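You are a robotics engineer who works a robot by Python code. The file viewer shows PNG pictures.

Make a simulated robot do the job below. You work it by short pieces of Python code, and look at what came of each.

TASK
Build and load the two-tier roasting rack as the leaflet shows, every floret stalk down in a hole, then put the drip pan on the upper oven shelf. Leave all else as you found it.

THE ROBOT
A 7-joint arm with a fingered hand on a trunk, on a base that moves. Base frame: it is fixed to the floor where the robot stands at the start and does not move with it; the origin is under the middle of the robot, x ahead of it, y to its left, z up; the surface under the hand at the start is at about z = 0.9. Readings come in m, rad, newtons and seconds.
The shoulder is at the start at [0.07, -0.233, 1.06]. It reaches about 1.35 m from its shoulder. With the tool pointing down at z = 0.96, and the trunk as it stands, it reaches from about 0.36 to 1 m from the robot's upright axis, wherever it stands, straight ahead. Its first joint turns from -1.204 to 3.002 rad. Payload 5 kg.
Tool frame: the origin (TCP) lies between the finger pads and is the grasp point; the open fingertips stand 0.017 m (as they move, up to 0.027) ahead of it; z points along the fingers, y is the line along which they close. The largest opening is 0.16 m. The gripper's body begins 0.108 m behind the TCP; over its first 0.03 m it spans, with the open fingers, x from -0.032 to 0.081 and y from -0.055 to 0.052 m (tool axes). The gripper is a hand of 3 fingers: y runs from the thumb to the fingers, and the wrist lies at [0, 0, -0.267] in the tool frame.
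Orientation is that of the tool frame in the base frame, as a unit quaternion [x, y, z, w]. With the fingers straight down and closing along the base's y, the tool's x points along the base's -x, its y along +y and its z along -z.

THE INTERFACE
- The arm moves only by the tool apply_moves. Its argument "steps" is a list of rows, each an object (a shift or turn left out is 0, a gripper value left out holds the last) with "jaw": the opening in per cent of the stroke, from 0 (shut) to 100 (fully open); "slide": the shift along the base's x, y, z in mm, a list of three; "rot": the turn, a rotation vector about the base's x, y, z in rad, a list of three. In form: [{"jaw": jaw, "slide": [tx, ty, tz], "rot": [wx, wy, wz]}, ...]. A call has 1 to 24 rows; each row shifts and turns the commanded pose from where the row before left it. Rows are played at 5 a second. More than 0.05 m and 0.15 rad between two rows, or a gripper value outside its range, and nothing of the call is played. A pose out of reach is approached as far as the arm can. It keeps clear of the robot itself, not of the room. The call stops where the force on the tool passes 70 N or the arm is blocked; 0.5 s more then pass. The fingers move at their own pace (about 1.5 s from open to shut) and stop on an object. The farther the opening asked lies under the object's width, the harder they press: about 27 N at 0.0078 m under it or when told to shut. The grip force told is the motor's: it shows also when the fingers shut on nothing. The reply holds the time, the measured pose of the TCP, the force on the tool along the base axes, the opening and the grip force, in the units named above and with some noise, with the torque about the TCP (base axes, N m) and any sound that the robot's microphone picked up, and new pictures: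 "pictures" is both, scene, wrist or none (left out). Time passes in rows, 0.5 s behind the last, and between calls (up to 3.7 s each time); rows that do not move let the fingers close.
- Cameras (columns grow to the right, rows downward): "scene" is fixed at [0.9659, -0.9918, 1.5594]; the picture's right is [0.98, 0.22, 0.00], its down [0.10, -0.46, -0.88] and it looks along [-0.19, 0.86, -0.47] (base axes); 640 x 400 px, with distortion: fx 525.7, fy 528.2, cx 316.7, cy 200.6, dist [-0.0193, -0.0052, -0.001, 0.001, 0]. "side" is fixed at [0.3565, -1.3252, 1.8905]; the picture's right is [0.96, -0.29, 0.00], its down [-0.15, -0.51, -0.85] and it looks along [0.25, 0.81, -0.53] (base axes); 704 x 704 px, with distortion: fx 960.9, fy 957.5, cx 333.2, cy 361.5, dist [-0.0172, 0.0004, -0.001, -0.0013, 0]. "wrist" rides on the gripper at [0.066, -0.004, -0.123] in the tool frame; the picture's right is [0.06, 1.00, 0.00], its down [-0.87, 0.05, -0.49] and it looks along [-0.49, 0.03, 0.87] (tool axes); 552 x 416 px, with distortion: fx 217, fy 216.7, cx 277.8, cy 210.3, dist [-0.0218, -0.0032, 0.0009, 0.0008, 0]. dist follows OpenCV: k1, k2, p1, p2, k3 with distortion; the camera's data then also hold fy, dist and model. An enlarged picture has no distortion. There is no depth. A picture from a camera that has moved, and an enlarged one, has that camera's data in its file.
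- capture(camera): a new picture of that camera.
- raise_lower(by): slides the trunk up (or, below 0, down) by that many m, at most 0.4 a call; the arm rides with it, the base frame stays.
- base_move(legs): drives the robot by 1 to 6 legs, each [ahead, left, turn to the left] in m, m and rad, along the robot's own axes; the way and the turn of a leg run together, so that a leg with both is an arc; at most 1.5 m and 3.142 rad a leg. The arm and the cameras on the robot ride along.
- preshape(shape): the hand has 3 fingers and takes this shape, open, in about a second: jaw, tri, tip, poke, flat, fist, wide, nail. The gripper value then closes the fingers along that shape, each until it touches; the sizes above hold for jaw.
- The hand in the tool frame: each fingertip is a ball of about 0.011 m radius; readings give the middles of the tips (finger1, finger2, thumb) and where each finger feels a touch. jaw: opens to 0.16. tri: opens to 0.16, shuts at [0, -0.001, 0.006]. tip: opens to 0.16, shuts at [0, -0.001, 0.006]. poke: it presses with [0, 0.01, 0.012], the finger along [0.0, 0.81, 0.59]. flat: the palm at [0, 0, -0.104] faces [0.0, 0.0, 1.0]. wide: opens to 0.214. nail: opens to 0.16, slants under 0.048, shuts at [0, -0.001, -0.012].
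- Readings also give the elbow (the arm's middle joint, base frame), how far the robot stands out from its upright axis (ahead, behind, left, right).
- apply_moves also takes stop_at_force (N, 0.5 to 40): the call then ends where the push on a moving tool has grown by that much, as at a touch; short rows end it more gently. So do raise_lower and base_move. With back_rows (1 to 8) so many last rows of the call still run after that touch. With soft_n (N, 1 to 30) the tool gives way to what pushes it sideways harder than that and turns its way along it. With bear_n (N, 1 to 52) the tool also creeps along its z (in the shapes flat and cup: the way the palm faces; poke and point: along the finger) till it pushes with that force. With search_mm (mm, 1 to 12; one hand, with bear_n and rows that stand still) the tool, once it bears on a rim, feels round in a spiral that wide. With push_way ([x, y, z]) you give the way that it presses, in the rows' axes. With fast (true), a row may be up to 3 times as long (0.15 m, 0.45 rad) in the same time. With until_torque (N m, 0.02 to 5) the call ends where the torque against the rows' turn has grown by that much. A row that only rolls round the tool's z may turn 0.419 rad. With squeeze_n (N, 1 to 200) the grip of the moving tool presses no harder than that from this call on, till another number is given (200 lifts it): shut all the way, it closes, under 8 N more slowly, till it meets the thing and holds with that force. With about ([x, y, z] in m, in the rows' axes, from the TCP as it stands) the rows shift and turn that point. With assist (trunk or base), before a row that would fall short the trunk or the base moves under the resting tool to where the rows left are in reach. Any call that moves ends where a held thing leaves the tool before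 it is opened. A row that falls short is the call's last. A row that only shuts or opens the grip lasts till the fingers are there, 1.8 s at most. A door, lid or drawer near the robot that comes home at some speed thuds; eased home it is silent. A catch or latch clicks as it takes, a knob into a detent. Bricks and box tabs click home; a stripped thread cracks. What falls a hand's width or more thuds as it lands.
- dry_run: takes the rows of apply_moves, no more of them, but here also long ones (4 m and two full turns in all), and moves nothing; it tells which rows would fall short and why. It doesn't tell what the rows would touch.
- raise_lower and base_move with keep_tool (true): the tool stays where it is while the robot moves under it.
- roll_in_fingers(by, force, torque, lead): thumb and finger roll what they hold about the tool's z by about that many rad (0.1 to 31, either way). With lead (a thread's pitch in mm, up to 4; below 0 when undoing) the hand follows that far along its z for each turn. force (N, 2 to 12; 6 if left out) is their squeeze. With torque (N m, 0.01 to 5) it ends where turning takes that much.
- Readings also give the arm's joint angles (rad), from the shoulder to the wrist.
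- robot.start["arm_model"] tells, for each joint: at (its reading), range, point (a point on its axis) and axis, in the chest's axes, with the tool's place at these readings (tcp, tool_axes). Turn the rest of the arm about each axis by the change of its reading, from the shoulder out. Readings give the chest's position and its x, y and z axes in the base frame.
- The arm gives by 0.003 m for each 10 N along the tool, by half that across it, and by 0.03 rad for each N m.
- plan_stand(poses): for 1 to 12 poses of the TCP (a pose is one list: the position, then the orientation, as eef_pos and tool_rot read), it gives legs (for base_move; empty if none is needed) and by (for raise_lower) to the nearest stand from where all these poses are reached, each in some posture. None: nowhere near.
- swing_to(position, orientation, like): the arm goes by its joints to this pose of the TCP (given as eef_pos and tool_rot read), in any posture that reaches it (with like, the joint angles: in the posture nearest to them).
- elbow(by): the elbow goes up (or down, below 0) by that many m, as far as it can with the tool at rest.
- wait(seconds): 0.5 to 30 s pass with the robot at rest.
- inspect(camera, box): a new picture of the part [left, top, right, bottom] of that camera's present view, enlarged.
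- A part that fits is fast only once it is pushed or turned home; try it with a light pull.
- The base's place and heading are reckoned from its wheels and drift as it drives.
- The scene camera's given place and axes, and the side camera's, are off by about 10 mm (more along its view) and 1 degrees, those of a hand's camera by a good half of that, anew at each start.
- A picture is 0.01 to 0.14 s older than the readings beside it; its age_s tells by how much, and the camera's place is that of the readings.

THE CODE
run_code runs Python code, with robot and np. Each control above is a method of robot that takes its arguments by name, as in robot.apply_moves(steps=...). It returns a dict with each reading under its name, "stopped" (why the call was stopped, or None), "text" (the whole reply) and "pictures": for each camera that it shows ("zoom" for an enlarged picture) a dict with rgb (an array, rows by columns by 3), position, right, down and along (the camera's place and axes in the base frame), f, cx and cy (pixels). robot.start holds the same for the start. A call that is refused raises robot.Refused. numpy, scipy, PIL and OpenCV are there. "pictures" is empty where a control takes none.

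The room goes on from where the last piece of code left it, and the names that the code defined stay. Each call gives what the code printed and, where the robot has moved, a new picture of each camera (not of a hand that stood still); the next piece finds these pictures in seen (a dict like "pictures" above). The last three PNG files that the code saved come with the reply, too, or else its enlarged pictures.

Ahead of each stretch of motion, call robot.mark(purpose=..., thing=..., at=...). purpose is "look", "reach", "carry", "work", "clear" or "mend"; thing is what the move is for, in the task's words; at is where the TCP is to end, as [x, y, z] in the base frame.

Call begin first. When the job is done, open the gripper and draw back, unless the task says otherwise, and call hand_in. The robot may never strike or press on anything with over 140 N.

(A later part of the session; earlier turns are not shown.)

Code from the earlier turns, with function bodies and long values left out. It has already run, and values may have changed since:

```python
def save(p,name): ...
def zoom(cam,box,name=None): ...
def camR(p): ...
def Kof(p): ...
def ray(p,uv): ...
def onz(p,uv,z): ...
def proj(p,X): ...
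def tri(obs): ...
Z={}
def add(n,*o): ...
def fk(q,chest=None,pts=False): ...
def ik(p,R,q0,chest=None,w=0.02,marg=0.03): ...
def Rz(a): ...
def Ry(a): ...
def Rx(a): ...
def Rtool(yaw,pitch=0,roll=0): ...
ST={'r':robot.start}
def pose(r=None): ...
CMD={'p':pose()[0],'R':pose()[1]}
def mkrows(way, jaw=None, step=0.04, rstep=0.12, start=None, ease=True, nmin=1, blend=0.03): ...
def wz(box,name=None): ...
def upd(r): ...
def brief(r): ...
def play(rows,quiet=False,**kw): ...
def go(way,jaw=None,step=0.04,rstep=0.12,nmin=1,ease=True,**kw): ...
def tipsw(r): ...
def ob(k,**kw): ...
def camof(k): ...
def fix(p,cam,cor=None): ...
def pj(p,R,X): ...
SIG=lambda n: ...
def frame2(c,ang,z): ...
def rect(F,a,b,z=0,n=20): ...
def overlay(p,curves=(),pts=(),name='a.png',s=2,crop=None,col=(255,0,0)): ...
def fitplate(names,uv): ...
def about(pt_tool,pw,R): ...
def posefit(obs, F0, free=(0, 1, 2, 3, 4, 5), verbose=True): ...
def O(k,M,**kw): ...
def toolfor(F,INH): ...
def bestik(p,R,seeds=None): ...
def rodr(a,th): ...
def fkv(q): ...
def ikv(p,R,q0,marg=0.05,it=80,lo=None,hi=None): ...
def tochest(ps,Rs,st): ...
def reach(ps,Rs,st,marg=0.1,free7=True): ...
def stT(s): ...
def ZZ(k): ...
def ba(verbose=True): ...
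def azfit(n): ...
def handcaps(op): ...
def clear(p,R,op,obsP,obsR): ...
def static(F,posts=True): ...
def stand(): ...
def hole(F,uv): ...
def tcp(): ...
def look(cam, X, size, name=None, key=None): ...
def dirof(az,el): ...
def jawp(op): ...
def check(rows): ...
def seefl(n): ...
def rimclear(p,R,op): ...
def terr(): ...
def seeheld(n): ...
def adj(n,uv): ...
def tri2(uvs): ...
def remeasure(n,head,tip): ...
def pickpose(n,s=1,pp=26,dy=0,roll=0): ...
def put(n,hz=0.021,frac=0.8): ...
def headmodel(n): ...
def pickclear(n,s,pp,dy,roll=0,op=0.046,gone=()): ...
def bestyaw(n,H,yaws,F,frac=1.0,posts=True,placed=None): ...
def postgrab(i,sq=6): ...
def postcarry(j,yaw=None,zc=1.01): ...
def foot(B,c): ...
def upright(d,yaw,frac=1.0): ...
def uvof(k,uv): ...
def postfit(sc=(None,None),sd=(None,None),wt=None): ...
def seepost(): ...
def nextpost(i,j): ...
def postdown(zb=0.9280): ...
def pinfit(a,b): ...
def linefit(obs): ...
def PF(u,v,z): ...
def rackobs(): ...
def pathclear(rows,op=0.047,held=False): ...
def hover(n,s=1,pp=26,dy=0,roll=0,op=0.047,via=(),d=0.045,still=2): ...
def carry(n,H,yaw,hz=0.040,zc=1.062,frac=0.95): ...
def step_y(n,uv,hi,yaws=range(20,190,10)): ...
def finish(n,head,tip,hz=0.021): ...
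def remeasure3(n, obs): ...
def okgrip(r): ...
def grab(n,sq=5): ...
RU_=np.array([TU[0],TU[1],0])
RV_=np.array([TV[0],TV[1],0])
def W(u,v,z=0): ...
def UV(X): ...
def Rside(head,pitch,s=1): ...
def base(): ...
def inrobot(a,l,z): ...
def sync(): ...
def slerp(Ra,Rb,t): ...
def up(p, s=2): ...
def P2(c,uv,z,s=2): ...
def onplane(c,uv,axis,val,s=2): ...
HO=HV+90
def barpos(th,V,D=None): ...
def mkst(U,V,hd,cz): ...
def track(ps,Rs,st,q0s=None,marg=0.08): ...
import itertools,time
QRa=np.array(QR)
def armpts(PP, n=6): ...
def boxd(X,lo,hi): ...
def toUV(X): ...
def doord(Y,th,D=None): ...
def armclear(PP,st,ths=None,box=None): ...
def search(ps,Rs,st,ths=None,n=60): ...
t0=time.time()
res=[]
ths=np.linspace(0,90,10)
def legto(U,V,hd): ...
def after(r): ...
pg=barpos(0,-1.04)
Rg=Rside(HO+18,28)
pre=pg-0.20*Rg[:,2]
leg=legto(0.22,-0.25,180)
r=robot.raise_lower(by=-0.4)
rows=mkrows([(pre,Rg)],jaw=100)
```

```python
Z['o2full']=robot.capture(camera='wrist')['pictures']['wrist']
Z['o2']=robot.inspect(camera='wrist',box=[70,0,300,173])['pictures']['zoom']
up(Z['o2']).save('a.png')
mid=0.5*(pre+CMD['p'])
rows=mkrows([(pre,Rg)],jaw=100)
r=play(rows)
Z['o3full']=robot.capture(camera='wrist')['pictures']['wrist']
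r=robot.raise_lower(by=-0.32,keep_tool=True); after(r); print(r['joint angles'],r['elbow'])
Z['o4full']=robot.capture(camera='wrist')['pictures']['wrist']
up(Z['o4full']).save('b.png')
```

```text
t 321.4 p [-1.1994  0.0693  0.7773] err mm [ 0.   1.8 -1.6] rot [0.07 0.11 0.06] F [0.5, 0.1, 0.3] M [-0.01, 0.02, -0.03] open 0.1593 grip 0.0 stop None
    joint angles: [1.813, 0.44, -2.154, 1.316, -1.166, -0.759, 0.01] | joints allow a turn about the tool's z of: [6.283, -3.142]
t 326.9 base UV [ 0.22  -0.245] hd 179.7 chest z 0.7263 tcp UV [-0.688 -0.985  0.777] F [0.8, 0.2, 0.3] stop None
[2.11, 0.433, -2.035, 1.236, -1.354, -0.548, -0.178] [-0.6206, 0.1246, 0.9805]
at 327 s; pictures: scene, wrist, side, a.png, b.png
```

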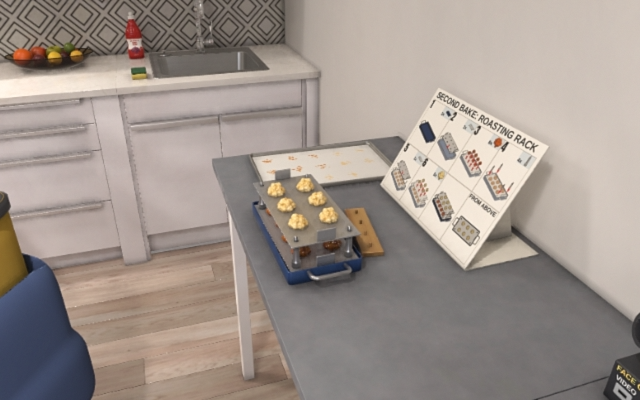

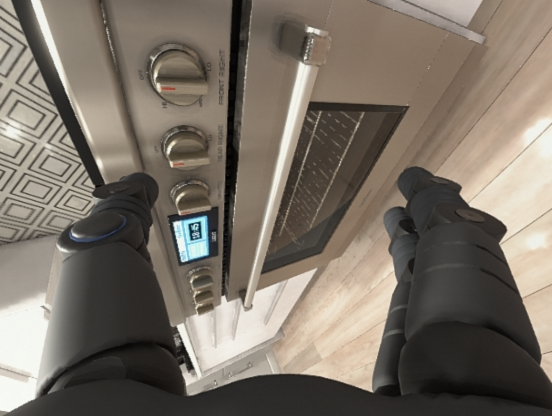

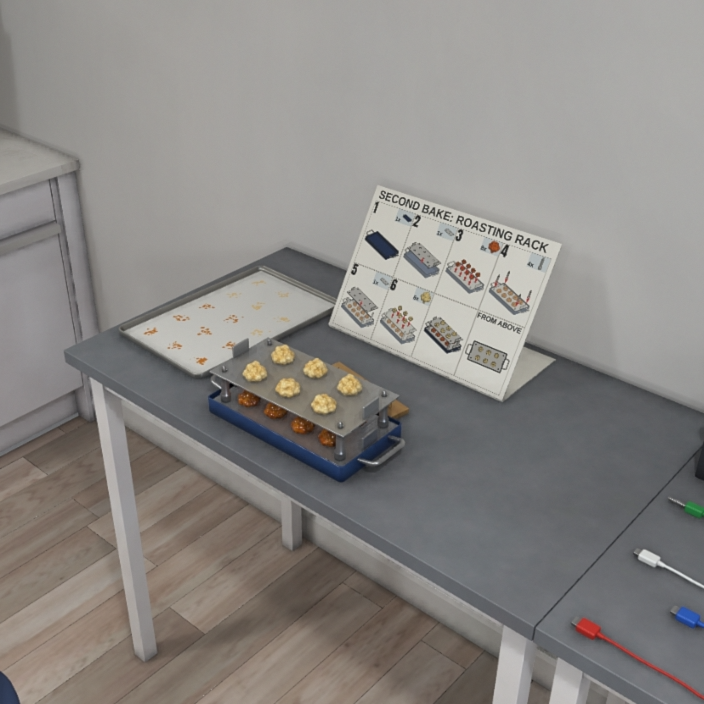

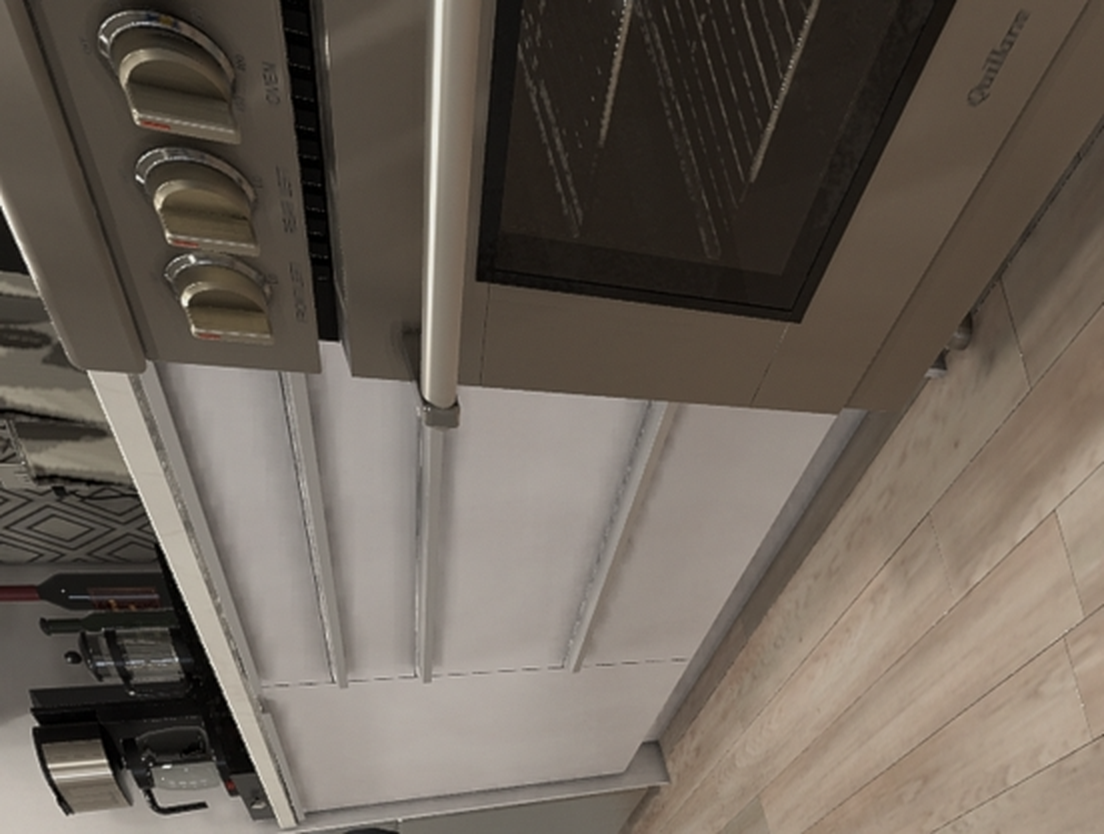

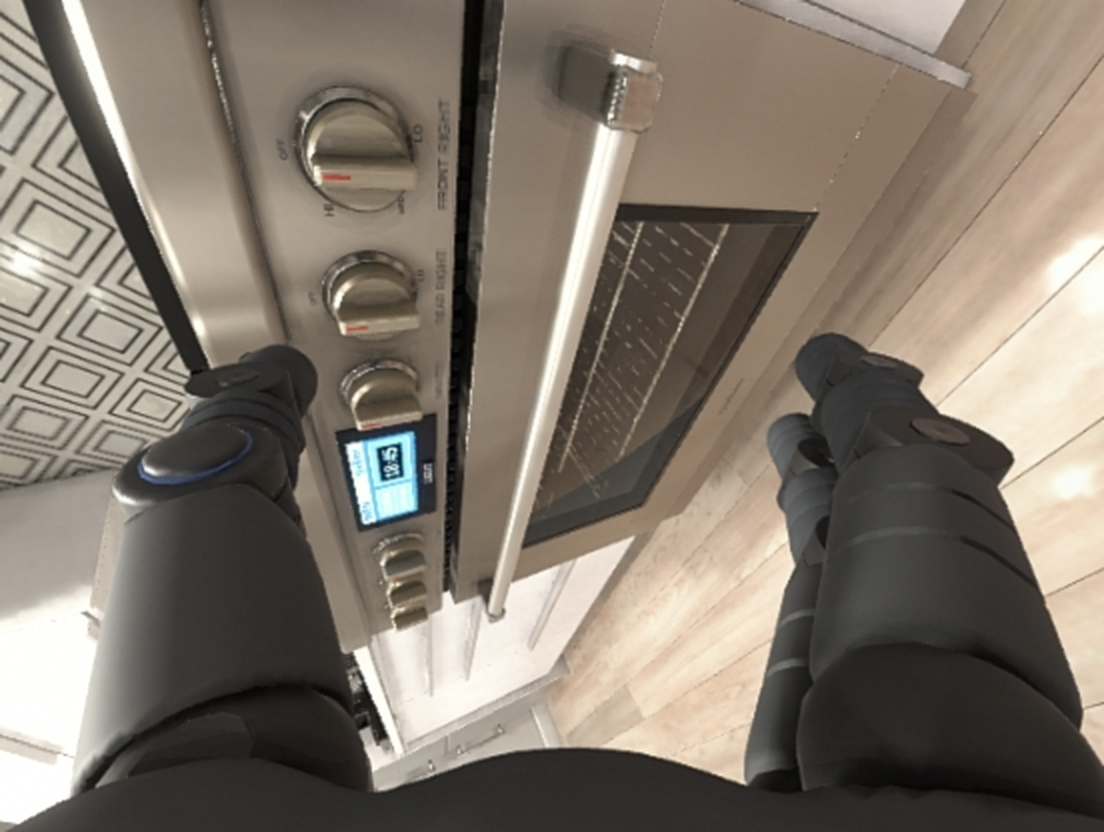

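```python
Z['o4a']=robot.inspect(camera='wrist',box=[220,0,500,211])['pictures']['zoom']
Z['o4b']=robot.inspect(camera='wrist',box=[190,200,370,336])['pictures']['zoom']
up(Z['o4a']).save('a.png'); up(Z['o4b']).save('b.png')
```

```text
at 327 s; pictures: a.png, b.png
```

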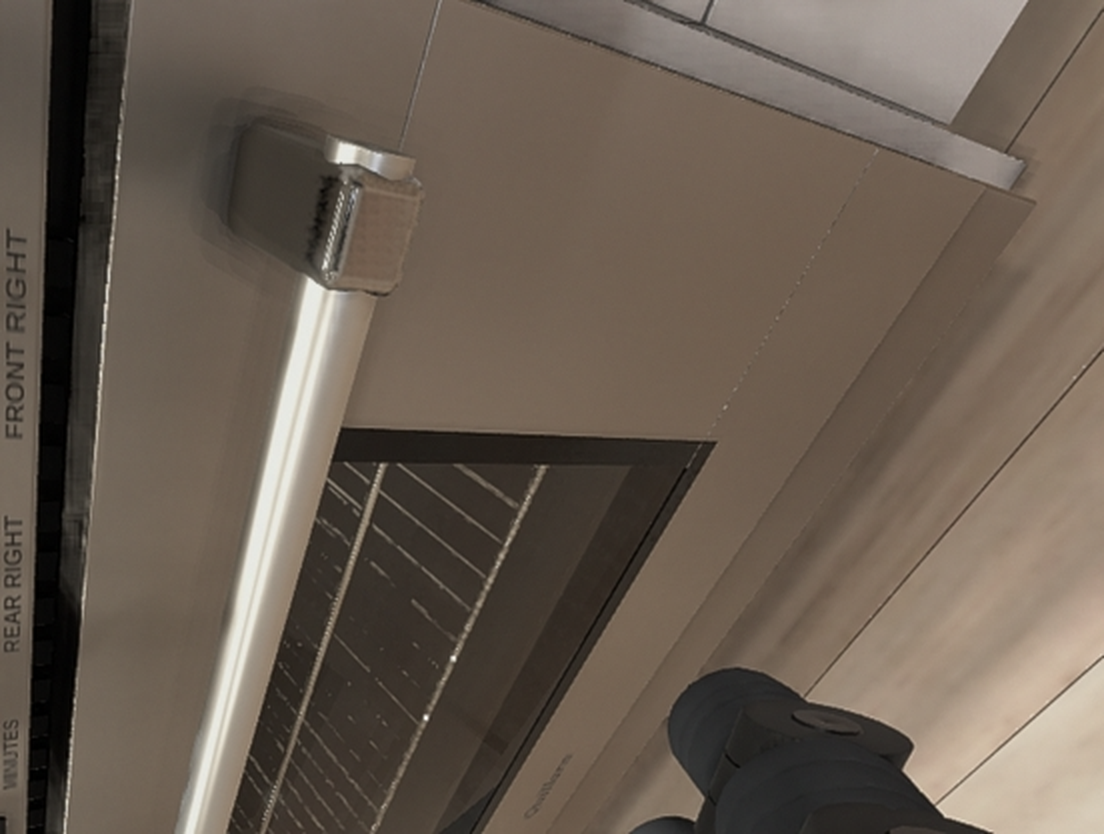

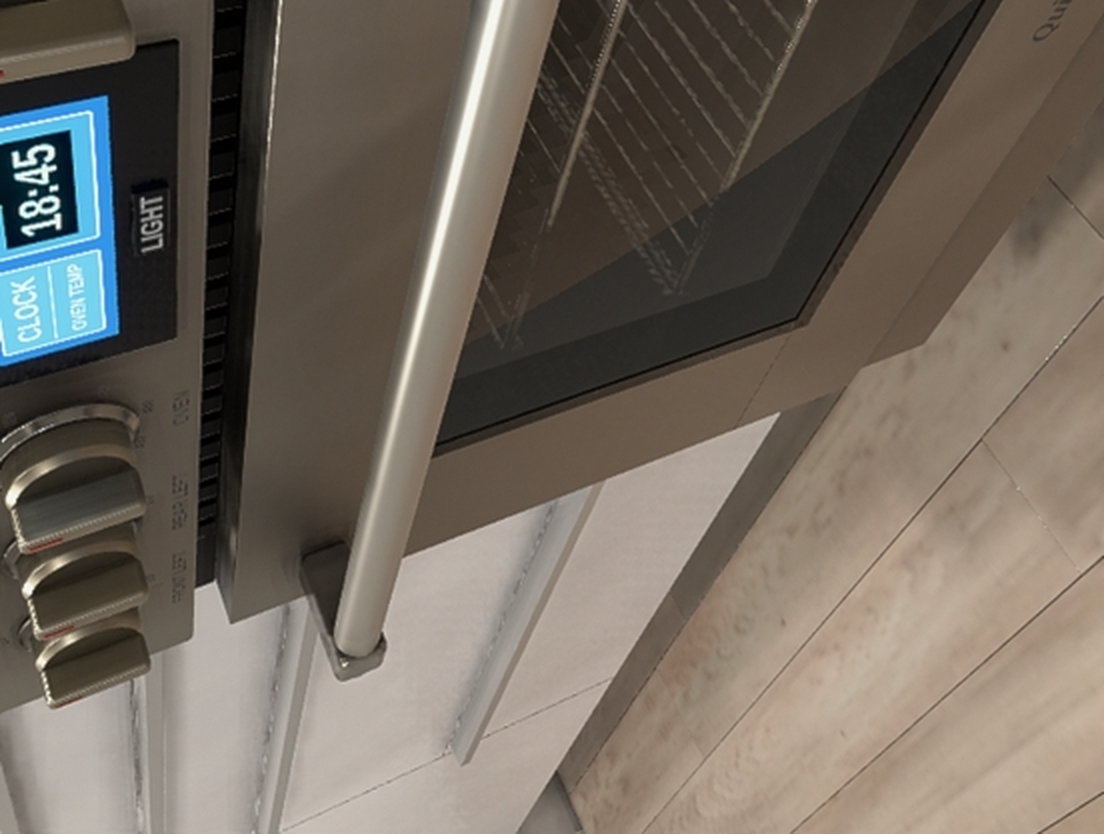

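```python
def hp(uv,s=2): return ((uv[0]+0.5)/s-0.5,(uv[1]+0.5)/s-0.5)
c1=fix(Z['o1'],'wrist'); c2=fix(Z['o2'],'wrist'); c4a=fix(Z['o4a'],'wrist'); c4b=fix(Z['o4b'],'wrist')
def T_(obs):
    o=tri([(c,hp(uv)) for c,uv in obs]); 
    X=o[0] if isinstance(o,tuple) else o
    return np.round(UV(X),4),(np.round(o[1],4) if isinstance(o,tuple) else None)
for n,a,b in [('door far top',(351,378),(230,623)),('door far bottom',(838,413),(862,367)),('window far bottom',(803,322),(806,324)),('panel far bottom',(319,372),(192,636)),('kick',(897,410),(923,344)),('bar end',(440,402),(358,650))]:
    print(n,*T_([(c2,a),(c4b,b)]))
for n,a,b in [('door near bottom',(982,240),(983,183)),('window near bottom',(812,340),(717,442)),('kick',(1028,220),(1035,202))]:
    print(n,*T_([(c1,a),(c4a,b)]))
print('o1/o2 far', *T_([(c1,(348,620)),(c2,(477,281))]))
```

```text
door far top [-0.914  -1.7838  0.7097] [0.0006 0.0006]
door far bottom [-0.9124 -1.765   0.1894] [0.0084 0.0084]
window far bottom [-0.9143 -1.6347  0.2952] [0.0018 0.0018]
panel far bottom [-0.9125 -1.7764  0.7355] [0.0008 0.0008]
kick [-0.917  -1.7657  0.1115] [0.0002 0.0002]
bar end [-0.842  -1.6997  0.6562] [0.001 0.001]
door near bottom [-0.9291 -0.8694  0.1935] [0.0007 0.0007]
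window near bottom [-0.9232 -1.013   0.3005] [0.001 0.001]
kick [-0.9401 -0.8687  0.1016] [0.0012 0.0012]
o1/o2 far [-0.9229 -1.6449  0.6033] [0.0033 0.0033]
at 327 s; pictures: none, as the robot has not moved
```

```python
from scipy.optimize import least_squares
def rd(c,uv):
    d=ray(c,hp(uv)); d=d[1] if isinstance(d,tuple) else d
    return d/np.linalg.norm(d)
edges=[(c4a,(301,300),1),(c4a,(372,300),-1),(c4a,(177,830),1),(c4a,(230,830),-1),(c4b,(472,5),1),(c4b,(556,5),-1),(c4b,(336,630),1),(c4b,(384,630),-1),(c2,(433,5),1),(c2,(483,5),-1),(c2,(421,395),1),(c2,(457,395),-1)]
def res(x):
    u,z,sl,rad=x; p=W(u,-1.04,z); d=RV_+sl*RU_; d=d/np.linalg.norm(d); out=[]
    for c,uv,sg in edges:
        e=rd(c,uv); n=np.cross(e,d); n/=np.linalg.norm(n); n*=np.sign(n[2])
        out.append((np.array(c['position'])-p)@n-sg*rad)
    return np.array(out)*1000
s=least_squares(res,[-0.85,0.66,0,0.013]); print(s.x.round(4),s.fun.round(1))
print(UV(c2['position']),UV(c4a['position']))
for Uf in (-0.915,-0.922):
  print(Uf,'top edge',onplane(c4a,(125,60),'U',Uf),onplane(c4a,(70,800),'U',Uf),onplane(c4b,(275,20),'U',Uf),onplane(c4b,(230,623),'U',Uf))
  print('  bottom edge',onplane(c4a,(983,183),'U',Uf),onplane(c4a,(690,620),'U',Uf),onplane(c4b,(862,367),'U',Uf))
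  print('  bracket',onplane(c4a,(240,170),'U',Uf))
```

```text
[-0.8651  0.6527 -0.0204  0.0135] [-1.9  1.5  0.6 -1.5  0.8  0.9  0.3 -0.7 -1.1 -0.1  1.4 -0.2]
[-0.2201 -0.7364  0.8485] [-0.6022 -0.8913  0.8411]
-0.915 top edge [-0.915 -0.907  0.717] [-0.915 -1.223  0.712] [-0.915 -1.226  0.715] [-0.915 -1.786  0.709]
  bottom edge [-0.915 -0.87   0.22 ] [-0.915 -1.145  0.206] [-0.915 -1.76   0.183]
  bracket [-0.915 -0.927  0.672]
-0.922 top edge [-0.922 -0.907  0.714] [-0.922 -1.23   0.709] [-0.922 -1.234  0.712] [-0.922 -1.806  0.706]
  bottom edge [-0.922 -0.87   0.206] [-0.922 -1.15   0.192] [-0.922 -1.779  0.168]
  bracket [-0.922 -0.928  0.668]
at 327 s; pictures: none, as the robot has not moved
```

```python
sl=-0.0204
FO=dict(o=W(-0.928,-1.04,0),n=(RU_-sl*RV_)/np.hypot(1,sl),t=(RV_+sl*RU_)/np.hypot(1,sl))
def OV(a,b,z): return FO['o']+a*FO['n']+b*FO['t']+np.array([0,0,z])
def AB(X): X=np.asarray(X); return np.array([(X-FO['o'])@FO['n'],(X-FO['o'])@FO['t'],X[2]])
def HOV(): return np.degrees(np.arctan2(-FO['n'][1],-FO['n'][0]))
def onA(c,uv,a,s=2):
    d=ray(c,hp(uv,s)); d=d[1] if isinstance(d,tuple) else d
    o=np.array(c['position']); t=(a-(o-FO['o'])@FO['n'])/(d@FO['n']); return np.round(AB(o+t*d),3)
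cf=fix(Z['o4full'],'wrist')
print('knob1 base top,bottom',onA(cf,(296,150),0),onA(cf,(410,150),0),'knob2',onA(cf,(325,295),0),onA(cf,(418,295),0))
print('knob1 tip bottom',onA(cf,(416,180),0.04),onA(cf,(416,180),0.05))
HG=dict(a=-0.025,z=0.20)
def bar(th,b=0.0):
    a,z=0.063-HG['a'],0.653-HG['z']; t=np.radians(th)
    return OV(HG['a']+a*np.cos(t)+z*np.sin(t),b,HG['z']-a*np.sin(t)+z*np.cos(t))
def gpose(th,dep=0.031):
    R=Rside(HOV()+18+16*th/90,22-10*th/90); return bar(th)+dep*R[:,2],R
pg,Rg=gpose(0)
for op in (0.0,0.055):
    P_,r_,_=handcaps(op); Y=np.array([AB(pg+Rg@x) for x in P_])
    print(op,'door clearance',(Y[:,0]-r_).min().round(3),'top of hand within a<0.06',(Y[:,2]+r_)[Y[:,0]-r_<0.06].max().round(3))
way=[(pg-0.07*Rg[:,2],Rg),(pg,Rg)]
rows=mkrows(way,jaw=jawp(0.055)); print(len(rows),check(rows))
rows2=mkrows(way+[gpose(t) for t in range(10,91,10)],step=0.07,rstep=0.2); print(len(rows2),check(rows2))
print(robot.dry_run(steps=rows2)['text'])
```

```text
knob1 base top,bottom [-0.     0.049  0.834] [-0.     0.054  0.767] knob2 [ 0.    -0.049  0.833] [-0.    -0.054  0.763]
knob1 tip bottom [0.04  0.048 0.773] [0.05  0.051 0.775]
0.0 door clearance 0.016 top of hand within a<0.06 0.721
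0.055 door clearance 0.006 top of hand within a<0.06 0.744
8 True
15 True
every row is in reach
fingertips at the last pose, as now bent (base frame): [[-1.151, -0.096, 0.015], [-1.163, -0.123, 0.016], [-1.19, -0.095, 0.194]]
at 327 s; pictures: scene, wrist, side
```

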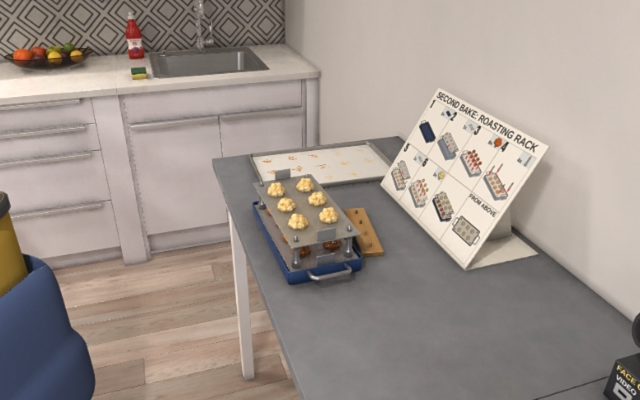

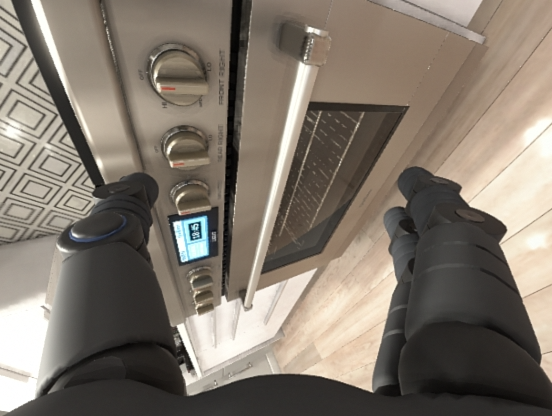

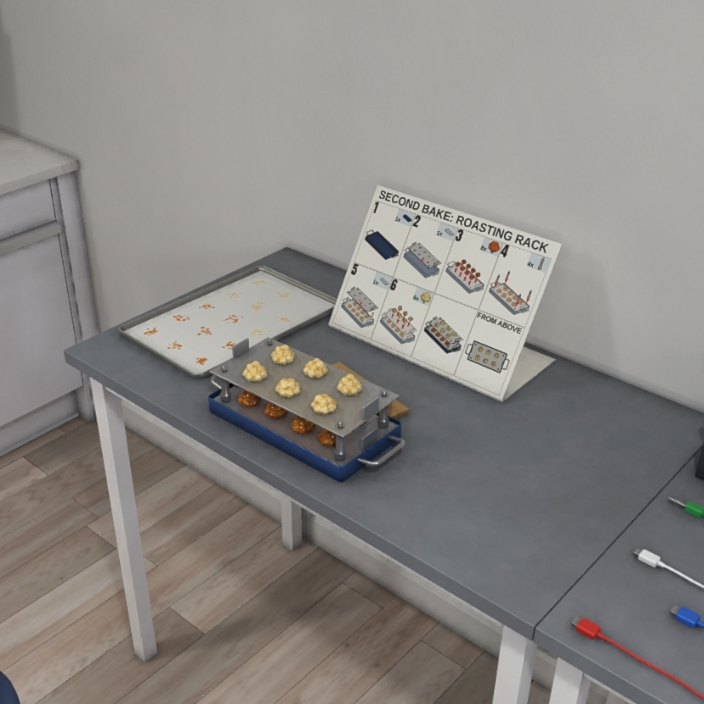

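```python
pg,Rg=gpose(0,0.028)
robot.mark(purpose='reach',thing='oven door handle',at=list(map(float,pg)))
rows=mkrows([(pg-0.11*Rg[:,2],Rg),(pg-0.055*Rg[:,2],Rg)],jaw=jawp(0.05),step=0.03)
r=play(rows+[{'jaw':jawp(0.05)}],squeeze_n=200)
cf=fix(robot.capture(camera='wrist')['pictures']['wrist'],'wrist'); Z['o5full']=cf
ln=lambda a,z,b0=-0.65,b1=0.11: np.array([OV(a,b,z) for b in np.linspace(b0,b1,40)])
overlay(cf,curves=[ln(0.063,0.653),ln(0.0,0.711,-0.74,0.17),ln(0,0.188,-0.74,0.17)],pts=[pg],name='a.png')
print(r['fingertips'])
```

```text
t 329.1 p [-1.318   0.1755  0.6622] err mm [ 0.8  0.4 -0.9] rot [-0.2  -0.    0.05] F [-0.2, 0.0, 0.5] M [-0.04, 0.01, 0.0] open 0.0505 grip 0.1 stop None
    joint angles: [1.927, 0.426, -2.169, 0.951, -0.922, -0.585, -0.438] | joints allow a turn about the tool's z of: [6.283, -2.793]
[[0.0148, 0.0339, 0.0059], [-0.0148, 0.0349, 0.0069], [0.0002, -0.0388, 0.0053]]
at 329 s; pictures: scene, wrist, side, a.png
```

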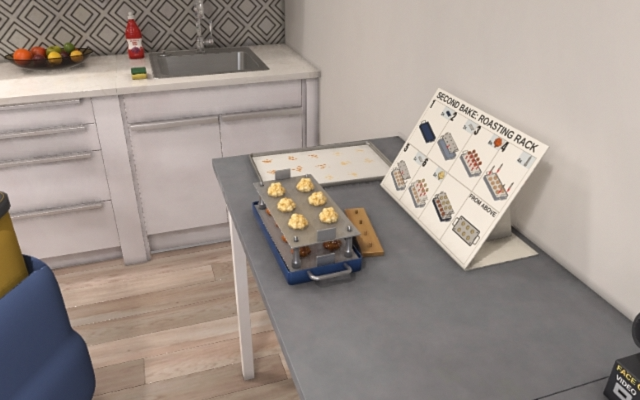

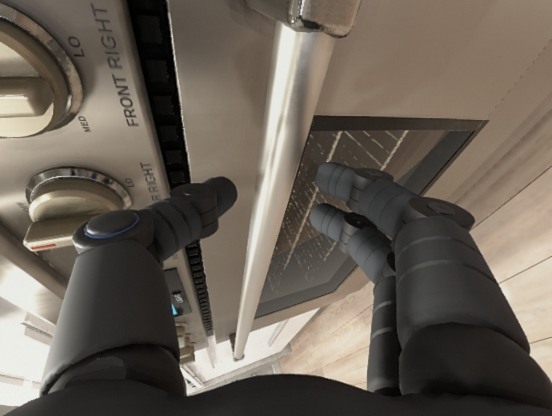

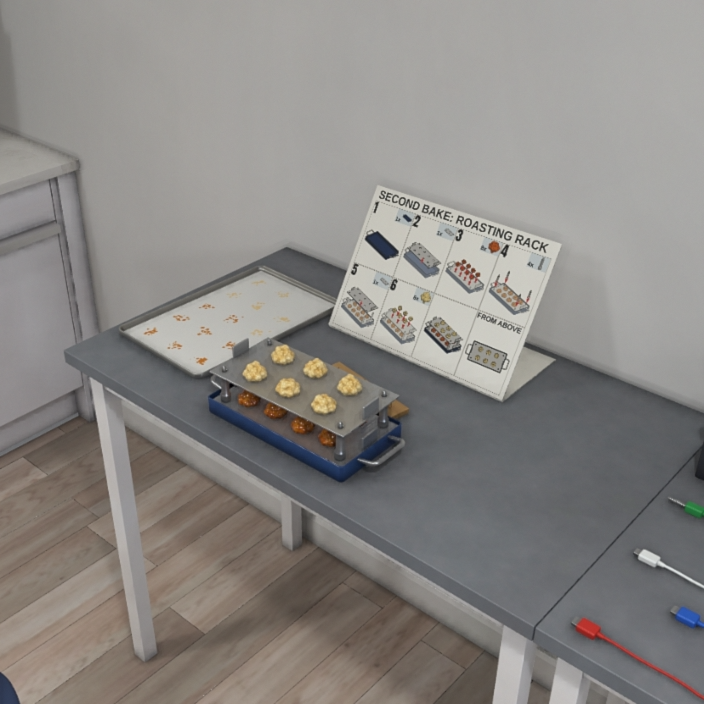

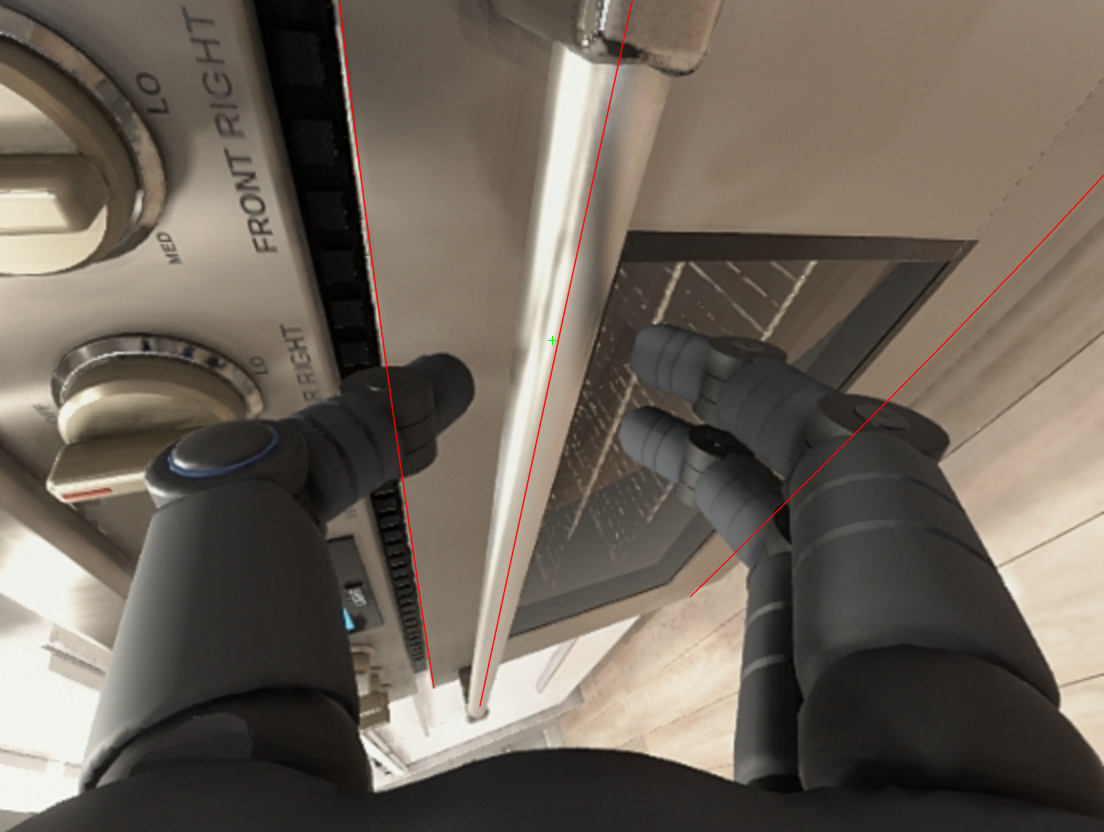

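```python
r=play(mkrows([(pg,Rg)],jaw=jawp(0.05),step=0.02))
print(r['fingertips'])
assert np.linalg.norm(r['wrist_force'])<8
r=play([{'jaw':0}]); print(r['text'])
robot.mark(purpose='work',thing='oven door',at=list(map(float,gpose(88,0.028)[0])))
r=play(mkrows([gpose(t,0.028) for t in (6,12,18)],jaw=0,step=0.018))
print(r['text'])
f=np.array(r['wrist_force']); print('F a,b,z',f@FO['n'],f@FO['t'],f[2])
```

```text
t 330.4 p [-1.3581  0.2067  0.6424] err mm [ 0.2 -0.7 -0.1] rot [-0.2  -0.    0.05] F [0.2, -0.6, -0.2] M [-0.02, -0.02, -0.01] open 0.0493 grip 0.0 stop None
    joint angles: [1.855, 0.379, -2.183, 0.756, -0.819, -0.503, -0.539] | joints allow a turn about the tool's z of: [6.283, -2.618]
[[0.0158, 0.0341, 0.0062], [-0.0147, 0.0352, 0.0072], [0.0002, -0.0374, 0.006]]
t 332.7 p [-1.3592  0.2075  0.644 ] err mm [-0.9  0.1  1.5] rot [-0.32  0.04  0.14] F [-4.8, 3.6, 5.5] M [-0.13, -0.18, 0.0] open 0.0 grip 26.6 stop None
    mean force: [-0.5, 0.52, 0.67] | touch: [-, -, [-0.0025, -0.0119, -0.022]] | joint angles: [1.854, 0.377, -2.182, 0.747, -0.819, -0.496, -0.545] | joints allow a turn about the tool's z of: [6.283, -2.618]
time_s: 332.7
eef_pos: [-1.3592, 0.2075, 0.644]
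tool_rot: [0.75, 0.356, -0.242, -0.503]
wrist_force: [-4.8, 3.6, 5.5]
mean force: [-0.5, 0.52, 0.67]
moment: [-0.13, -0.18, 0.0]
opening: 0.0
grip_force: 26.6
shape: jaw
fingertips: [[0.0152, 0.0033, 0.0034], [-0.015, 0.0021, 0.0043], [-0.0006, -0.0086, 0.0027]]
touch: [-, -, [-0.0025, -0.0119, -0.022]]
joint angles: [1.854, 0.377, -2.182, 0.747, -0.819, -0.496, -0.545]
elbow: [-0.6826, 0.1, 0.8539]
joints allow a turn about the tool's z of: [6.283, -2.618]
trunk travel left (down, up): [-0.115, 0.825]
robot x, y, heading: [-0.0932, -0.3165, 3.137]
stands out: [1.297, 0.28, 0.28, 0.544]
chest position: [-0.0989, -0.313, 0.7239]
chest axes: [[-1.0, 0.0065, -0.0056], [-0.0065, -1.0, 0.0036], [-0.0056, 0.0037, 1.0]]
t 335.1 p [-1.2856  0.0913  0.5963] err mm [ 0.3 -1.1  2.2] rot [-0.56 -0.05  0.02] F [0.1, 2.7, 3.2] M [-0.1, -0.05, 0.04] open 0.0 grip 27.1 stop None
    touch: [-, -, [-0.0032, -0.0121, -0.0237]] | joint angles: [1.885, 0.433, -2.143, 1.154, -0.962, -0.749, -0.304] | joints allow a turn about the tool's z of: [6.283, -2.967]
time_s: 335.1
eef_pos: [-1.2856, 0.0913, 0.5963]
tool_rot: [0.732, 0.371, -0.262, -0.507]
wrist_force: [0.1, 2.7, 3.2]
moment: [-0.1, -0.05, 0.04]
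opening: 0.0
grip_force: 27.1
shape: jaw
fingertips: [[0.0147, 0.0018, 0.0028], [-0.0142, 0.0014, 0.0041], [-0.0004, -0.0071, 0.0032]]
touch: [-, -, [-0.0032, -0.0121, -0.0237]]
joint angles: [1.885, 0.433, -2.143, 1.154, -0.962, -0.749, -0.304]
elbow: [-0.6639, 0.1291, 0.8718]
joints allow a turn about the tool's z of: [6.283, -2.967]
trunk travel left (down, up): [-0.115, 0.825]
robot x, y, heading: [-0.0932, -0.3165, 3.137]
stands out: [1.223, 0.28, 0.28, 0.544]
chest position: [-0.0984, -0.3126, 0.7276]
chest axes: [[-1.0, 0.0065, -0.0054], [-0.0065, -1.0, 0.0035], [-0.0054, 0.0036, 1.0]]
F a,b,z -2.214444315810107 1.547978156233578 3.2
at 335 s; pictures: scene, wrist, side
```

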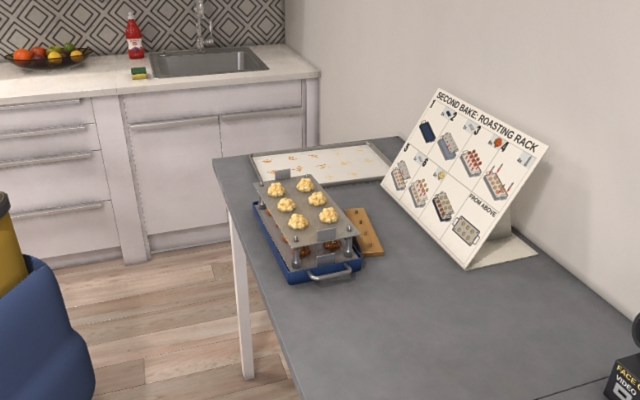

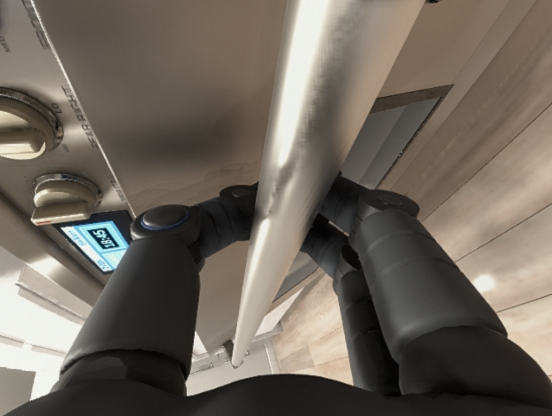

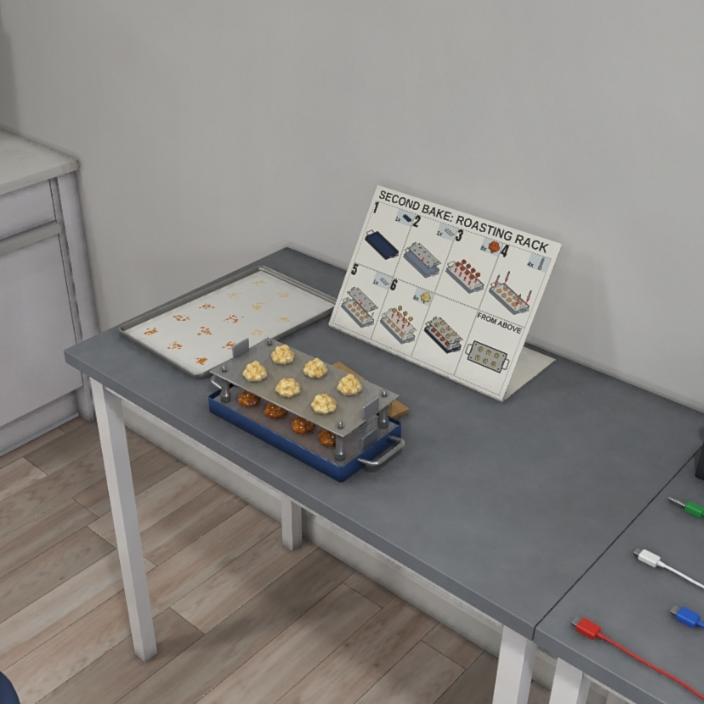

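```python
r=play(mkrows([gpose(t,0.028) for t in (26,34,42,50)],jaw=0,step=0.025))
f=np.array(r['wrist_force']); print('F a,b,z',f@FO['n'],f@FO['t'],f[2]); print(r['fingertips'])
```

```text
t 338.0 p [-1.1898 -0.062   0.4176] err mm [ 0.5 -1.3  1.8] rot [-0.3  -0.41 -0.11] F [-1.1, 0.8, 1.3] M [-0.05, -0.04, 0.02] open 0.0 grip 27.1 stop None
    touch: [-, -, [-0.0032, -0.0118, -0.0242]] | joint angles: [1.707, 0.346, -2.138, 1.395, -1.115, -1.068, 0.04] | joints allow a turn about the tool's z of: [6.283, -3.316]
F a,b,z -1.2686224964278263 -0.490506841498903 1.3
[[0.0147, 0.0018, 0.0028], [-0.0142, 0.0014, 0.0041], [-0.0004, -0.0071, 0.0032]]
at 338 s; pictures: scene, wrist, side
```

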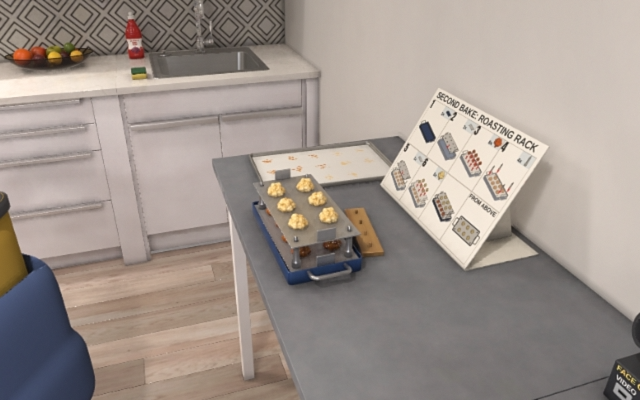

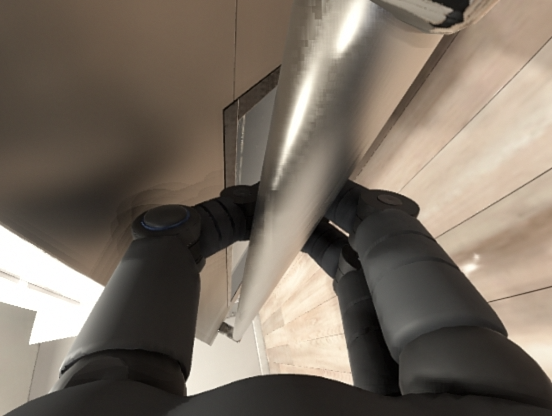

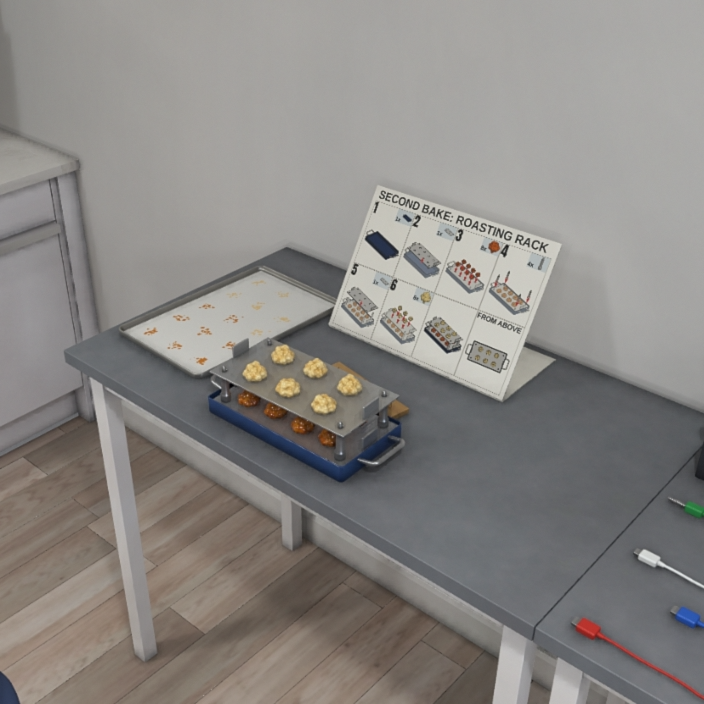

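```python
def gpose2(th,dep=0.028):
    pit=np.interp(th,[0,50,72],[22,22-10*50/90,6]); R=Rside(HOV()+18+16*th/90,pit); return bar(th)+dep*R[:,2],R
rows=mkrows([gpose2(t) for t in (56,62,67,72)],jaw=0,step=0.02); ok=check(rows); print(len(rows),ok)
pe,Re=gpose2(72); print(check(mkrows([gpose2(t) for t in (56,62,67,72)]+[(pe-0.1*Re[:,2],Re)],jaw=0,step=0.03)))
if ok:
    robot.mark(purpose='work',thing='oven door',at=list(map(float,pe)))
    r=play(rows,stop_at_force=9)
    f=np.array(r['wrist_force']); print('F a,b,z',f@FO['n'],f@FO['t'],f[2]); print(r['fingertips'],AB(r['eef_pos']))
```

```text
10 True
True
t 345.4 p [-1.1629 -0.1081  0.2558] err mm [-0.4 -0.5  2.4] rot [-0.43 -0.08 -0.12] F [-2.3, 3.3, 2.0] M [-0.1, -0.08, 0.09] open 0.0 grip 26.7 stop None
    touch: [-, -, [-0.0038, -0.0121, -0.0247]] | joint angles: [1.504, 0.201, -2.314, 1.265, -0.953, -1.323, 0.136] | joints allow a turn about the tool's z of: [6.283, -3.491]
F a,b,z -4.019884082602648 -0.14328978483433455 2.0
[[0.0147, 0.0018, 0.0028], [-0.0142, 0.0014, 0.0041], [-0.0004, -0.0071, 0.0032]] [ 0.4093 -0.0149  0.2558]
at 345 s; pictures: scene, wrist, side
```

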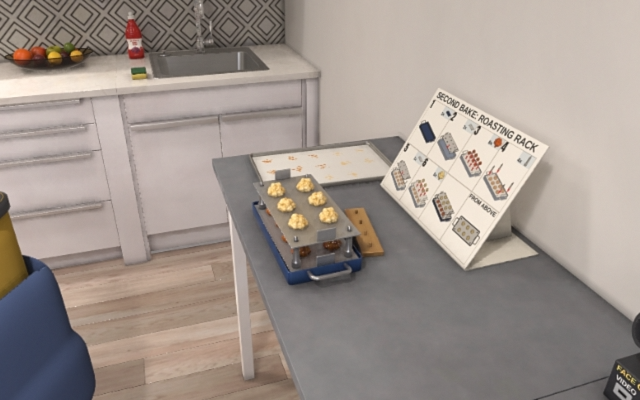

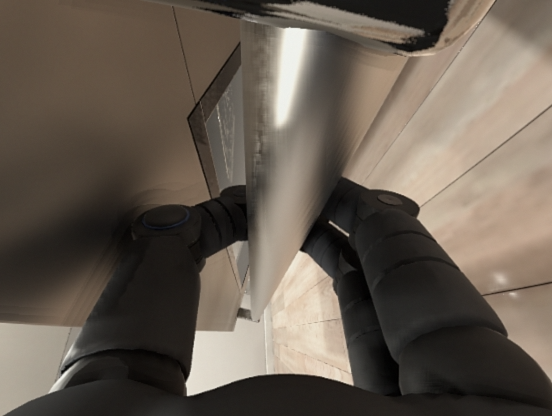

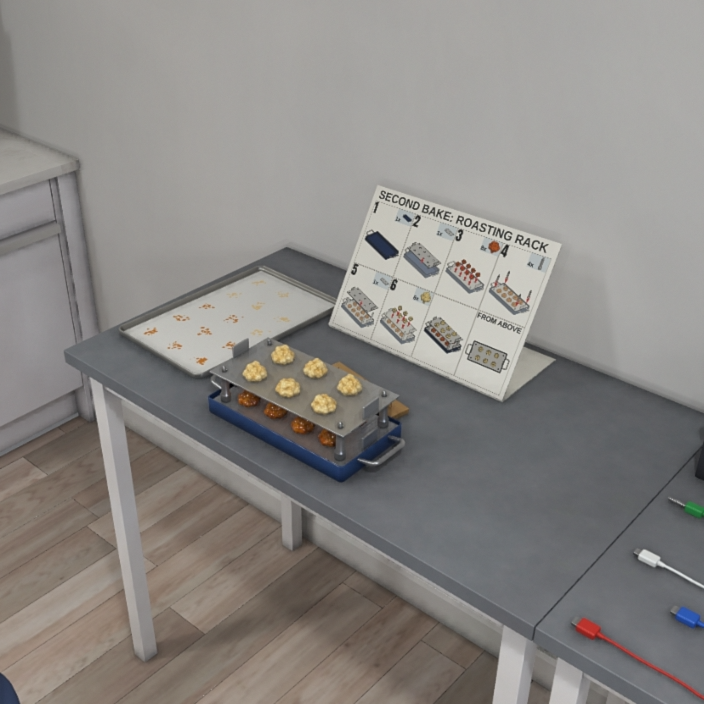

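```python
pe,Re=CMD['p'].copy(),CMD['R'].copy()
dn=np.array([0,0,-0.005])
w1=(pe+dn-0.05*Re[:,2],Re)
w2=(pe-0.15*Re[:,2]+np.array([0,0,0.0]),Rside(HOV()+31,12))
for a,b,z,yw,pt in [(0.58,-0.02,0.62,20,28),(0.56,-0.08,0.62,15,28),(0.55,-0.05,0.65,10,30),(0.5,-0.05,0.66,5,25)]:
    w3=(OV(0.58,0.03,0.42),Rside(HOV()+28,24)); w4=(OV(a,b,z),Rside(HOV()+yw,pt))
    rows=mkrows([w1,w2,w3,w4],jaw=jawp(0.045)); print((a,b,z,yw,pt),len(rows),check(rows))
```

```text
(0.58, -0.02, 0.62, 20, 28) 14 True
(0.56, -0.08, 0.62, 15, 28) 15 True
['would fall short: row 14, 15 (row 14: joint 6 at its end (1 is at the shoulder); short by 0.03 m and 0.052 rad; another posture of the arm reaches the last pose; with assist the robot looks for a place from which the rows are in reach)', 'fingertips at the last pose, as now bent (base frame): [[-1.106, -0.234, 0.647], [-1.129, -0.254, 0.647], [-1.12, -0.241, 0.654]]']
(0.55, -0.05, 0.65, 10, 30) 15 False
['would fall short: row 15 (row 15: joint 6 at its end (1 is at the shoulder); short by 0.019 m and 0.035 rad; another posture of the arm reaches the last pose; with assist the robot looks for a place from which the rows are in reach)', 'fingertips at the last pose, as now bent (base frame): [[-1.132, -0.193, 0.657], [-1.157, -0.211, 0.658], [-1.147, -0.2, 0.665]]']
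(0.5, -0.05, 0.66, 5, 25) 16 False
at 345 s; pictures: scene, wrist, side
```

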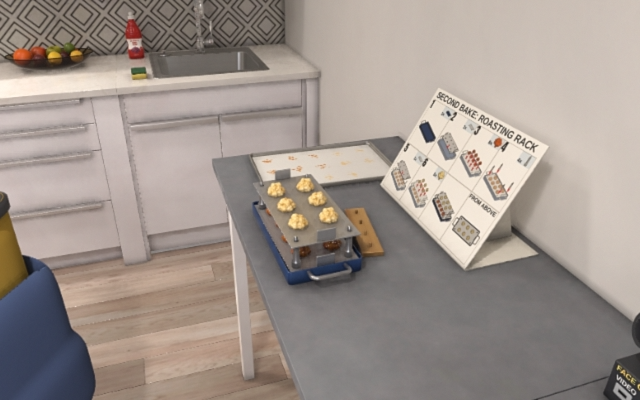

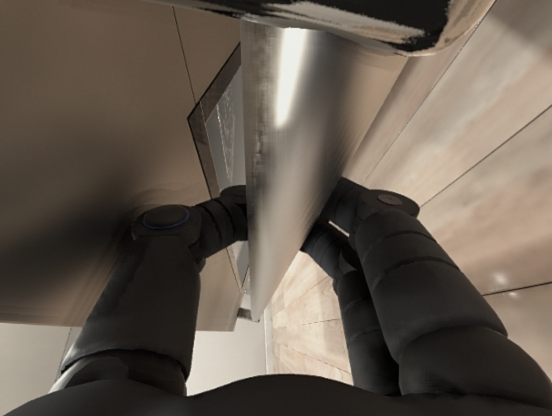

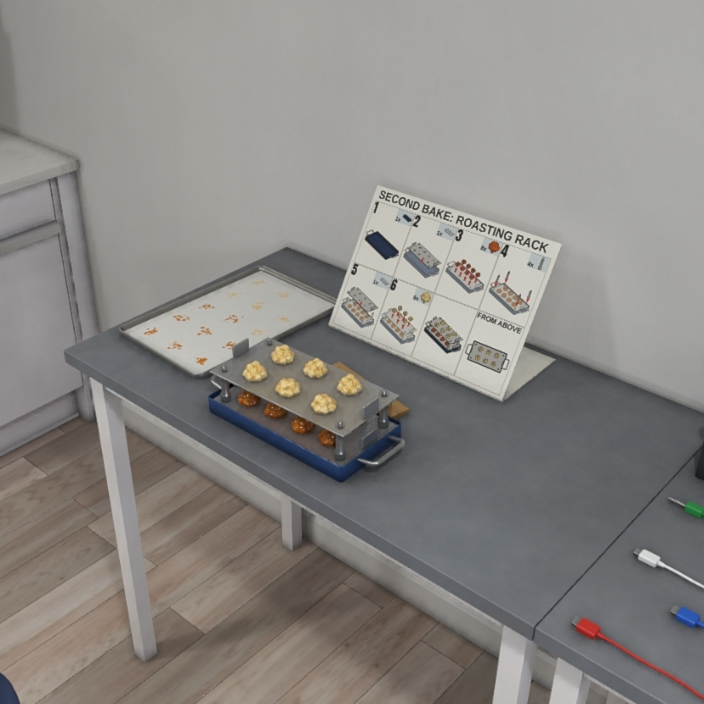

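```python
robot.mark(purpose='clear',thing='oven door handle',at=list(map(float,OV(0.56,-0.08,0.62))))
r=play([{'jaw':jawp(0.02),'slide':[0,0,-2.5]},{'jaw':jawp(0.042),'slide':[0,0,-2.5]},{'jaw':jawp(0.042)}])
print(r['fingertips'])
r=play(mkrows([w1,w2],jaw=jawp(0.045),step=0.02))
Z['o6full']=fix(robot.capture(camera='wrist')['pictures']['wrist'],'wrist')
def dpt(th,a,z,b): 
    a0,z0=a-HG['a'],z-HG['z']; t=np.radians(th); return OV(HG['a']+a0*np.cos(t)+z0*np.sin(t),b,HG['z']-a0*np.sin(t)+z0*np.cos(t))
dl=lambda th,a,z,b0=-0.74,b1=0.17: np.array([dpt(th,a,z,b) for b in np.linspace(b0,b1,40)])
overlay(Z['o6full'],curves=[dl(72,0.063,0.653,-0.66,0.11),dl(72,0,0.711),dl(72,-0.04,0.711)],name='a.png')
```

```text
t 346.4 p [-1.1621 -0.1084  0.2495] err mm [ 0.4 -0.8  1.1] rot [-0.21  0.33 -0.23] F [0.1, -1.1, -4.2] M [0.16, 0.14, -0.05] open 0.0491 grip 0.0 stop None
    touch: [-, -, [0.0022, -0.0814, -0.0527]] | joint angles: [1.494, 0.195, -2.316, 1.255, -0.949, -1.332, 0.136] | joints allow a turn about the tool's z of: [6.283, -3.491]
[[0.0146, 0.031, 0.0061], [-0.0152, 0.0314, 0.0062], [0.0002, -0.0399, 0.0048]]
t 349.8 p [-1.0285 -0.1742  0.2706] err mm [ 0.3 -0.4  1.6] rot [-0.34 -0.17  0.22] F [0.6, 0.1, -0.1] M [0.02, 0.02, 0.0] open 0.0452 grip 0.1 stop None
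    joint angles: [1.162, 0.422, -1.621, 1.609, -1.183, -1.745, -0.164] | joints allow a turn about the tool's z of: [4.887, -2.967]
at 350 s; pictures: scene, wrist, side, a.png
```

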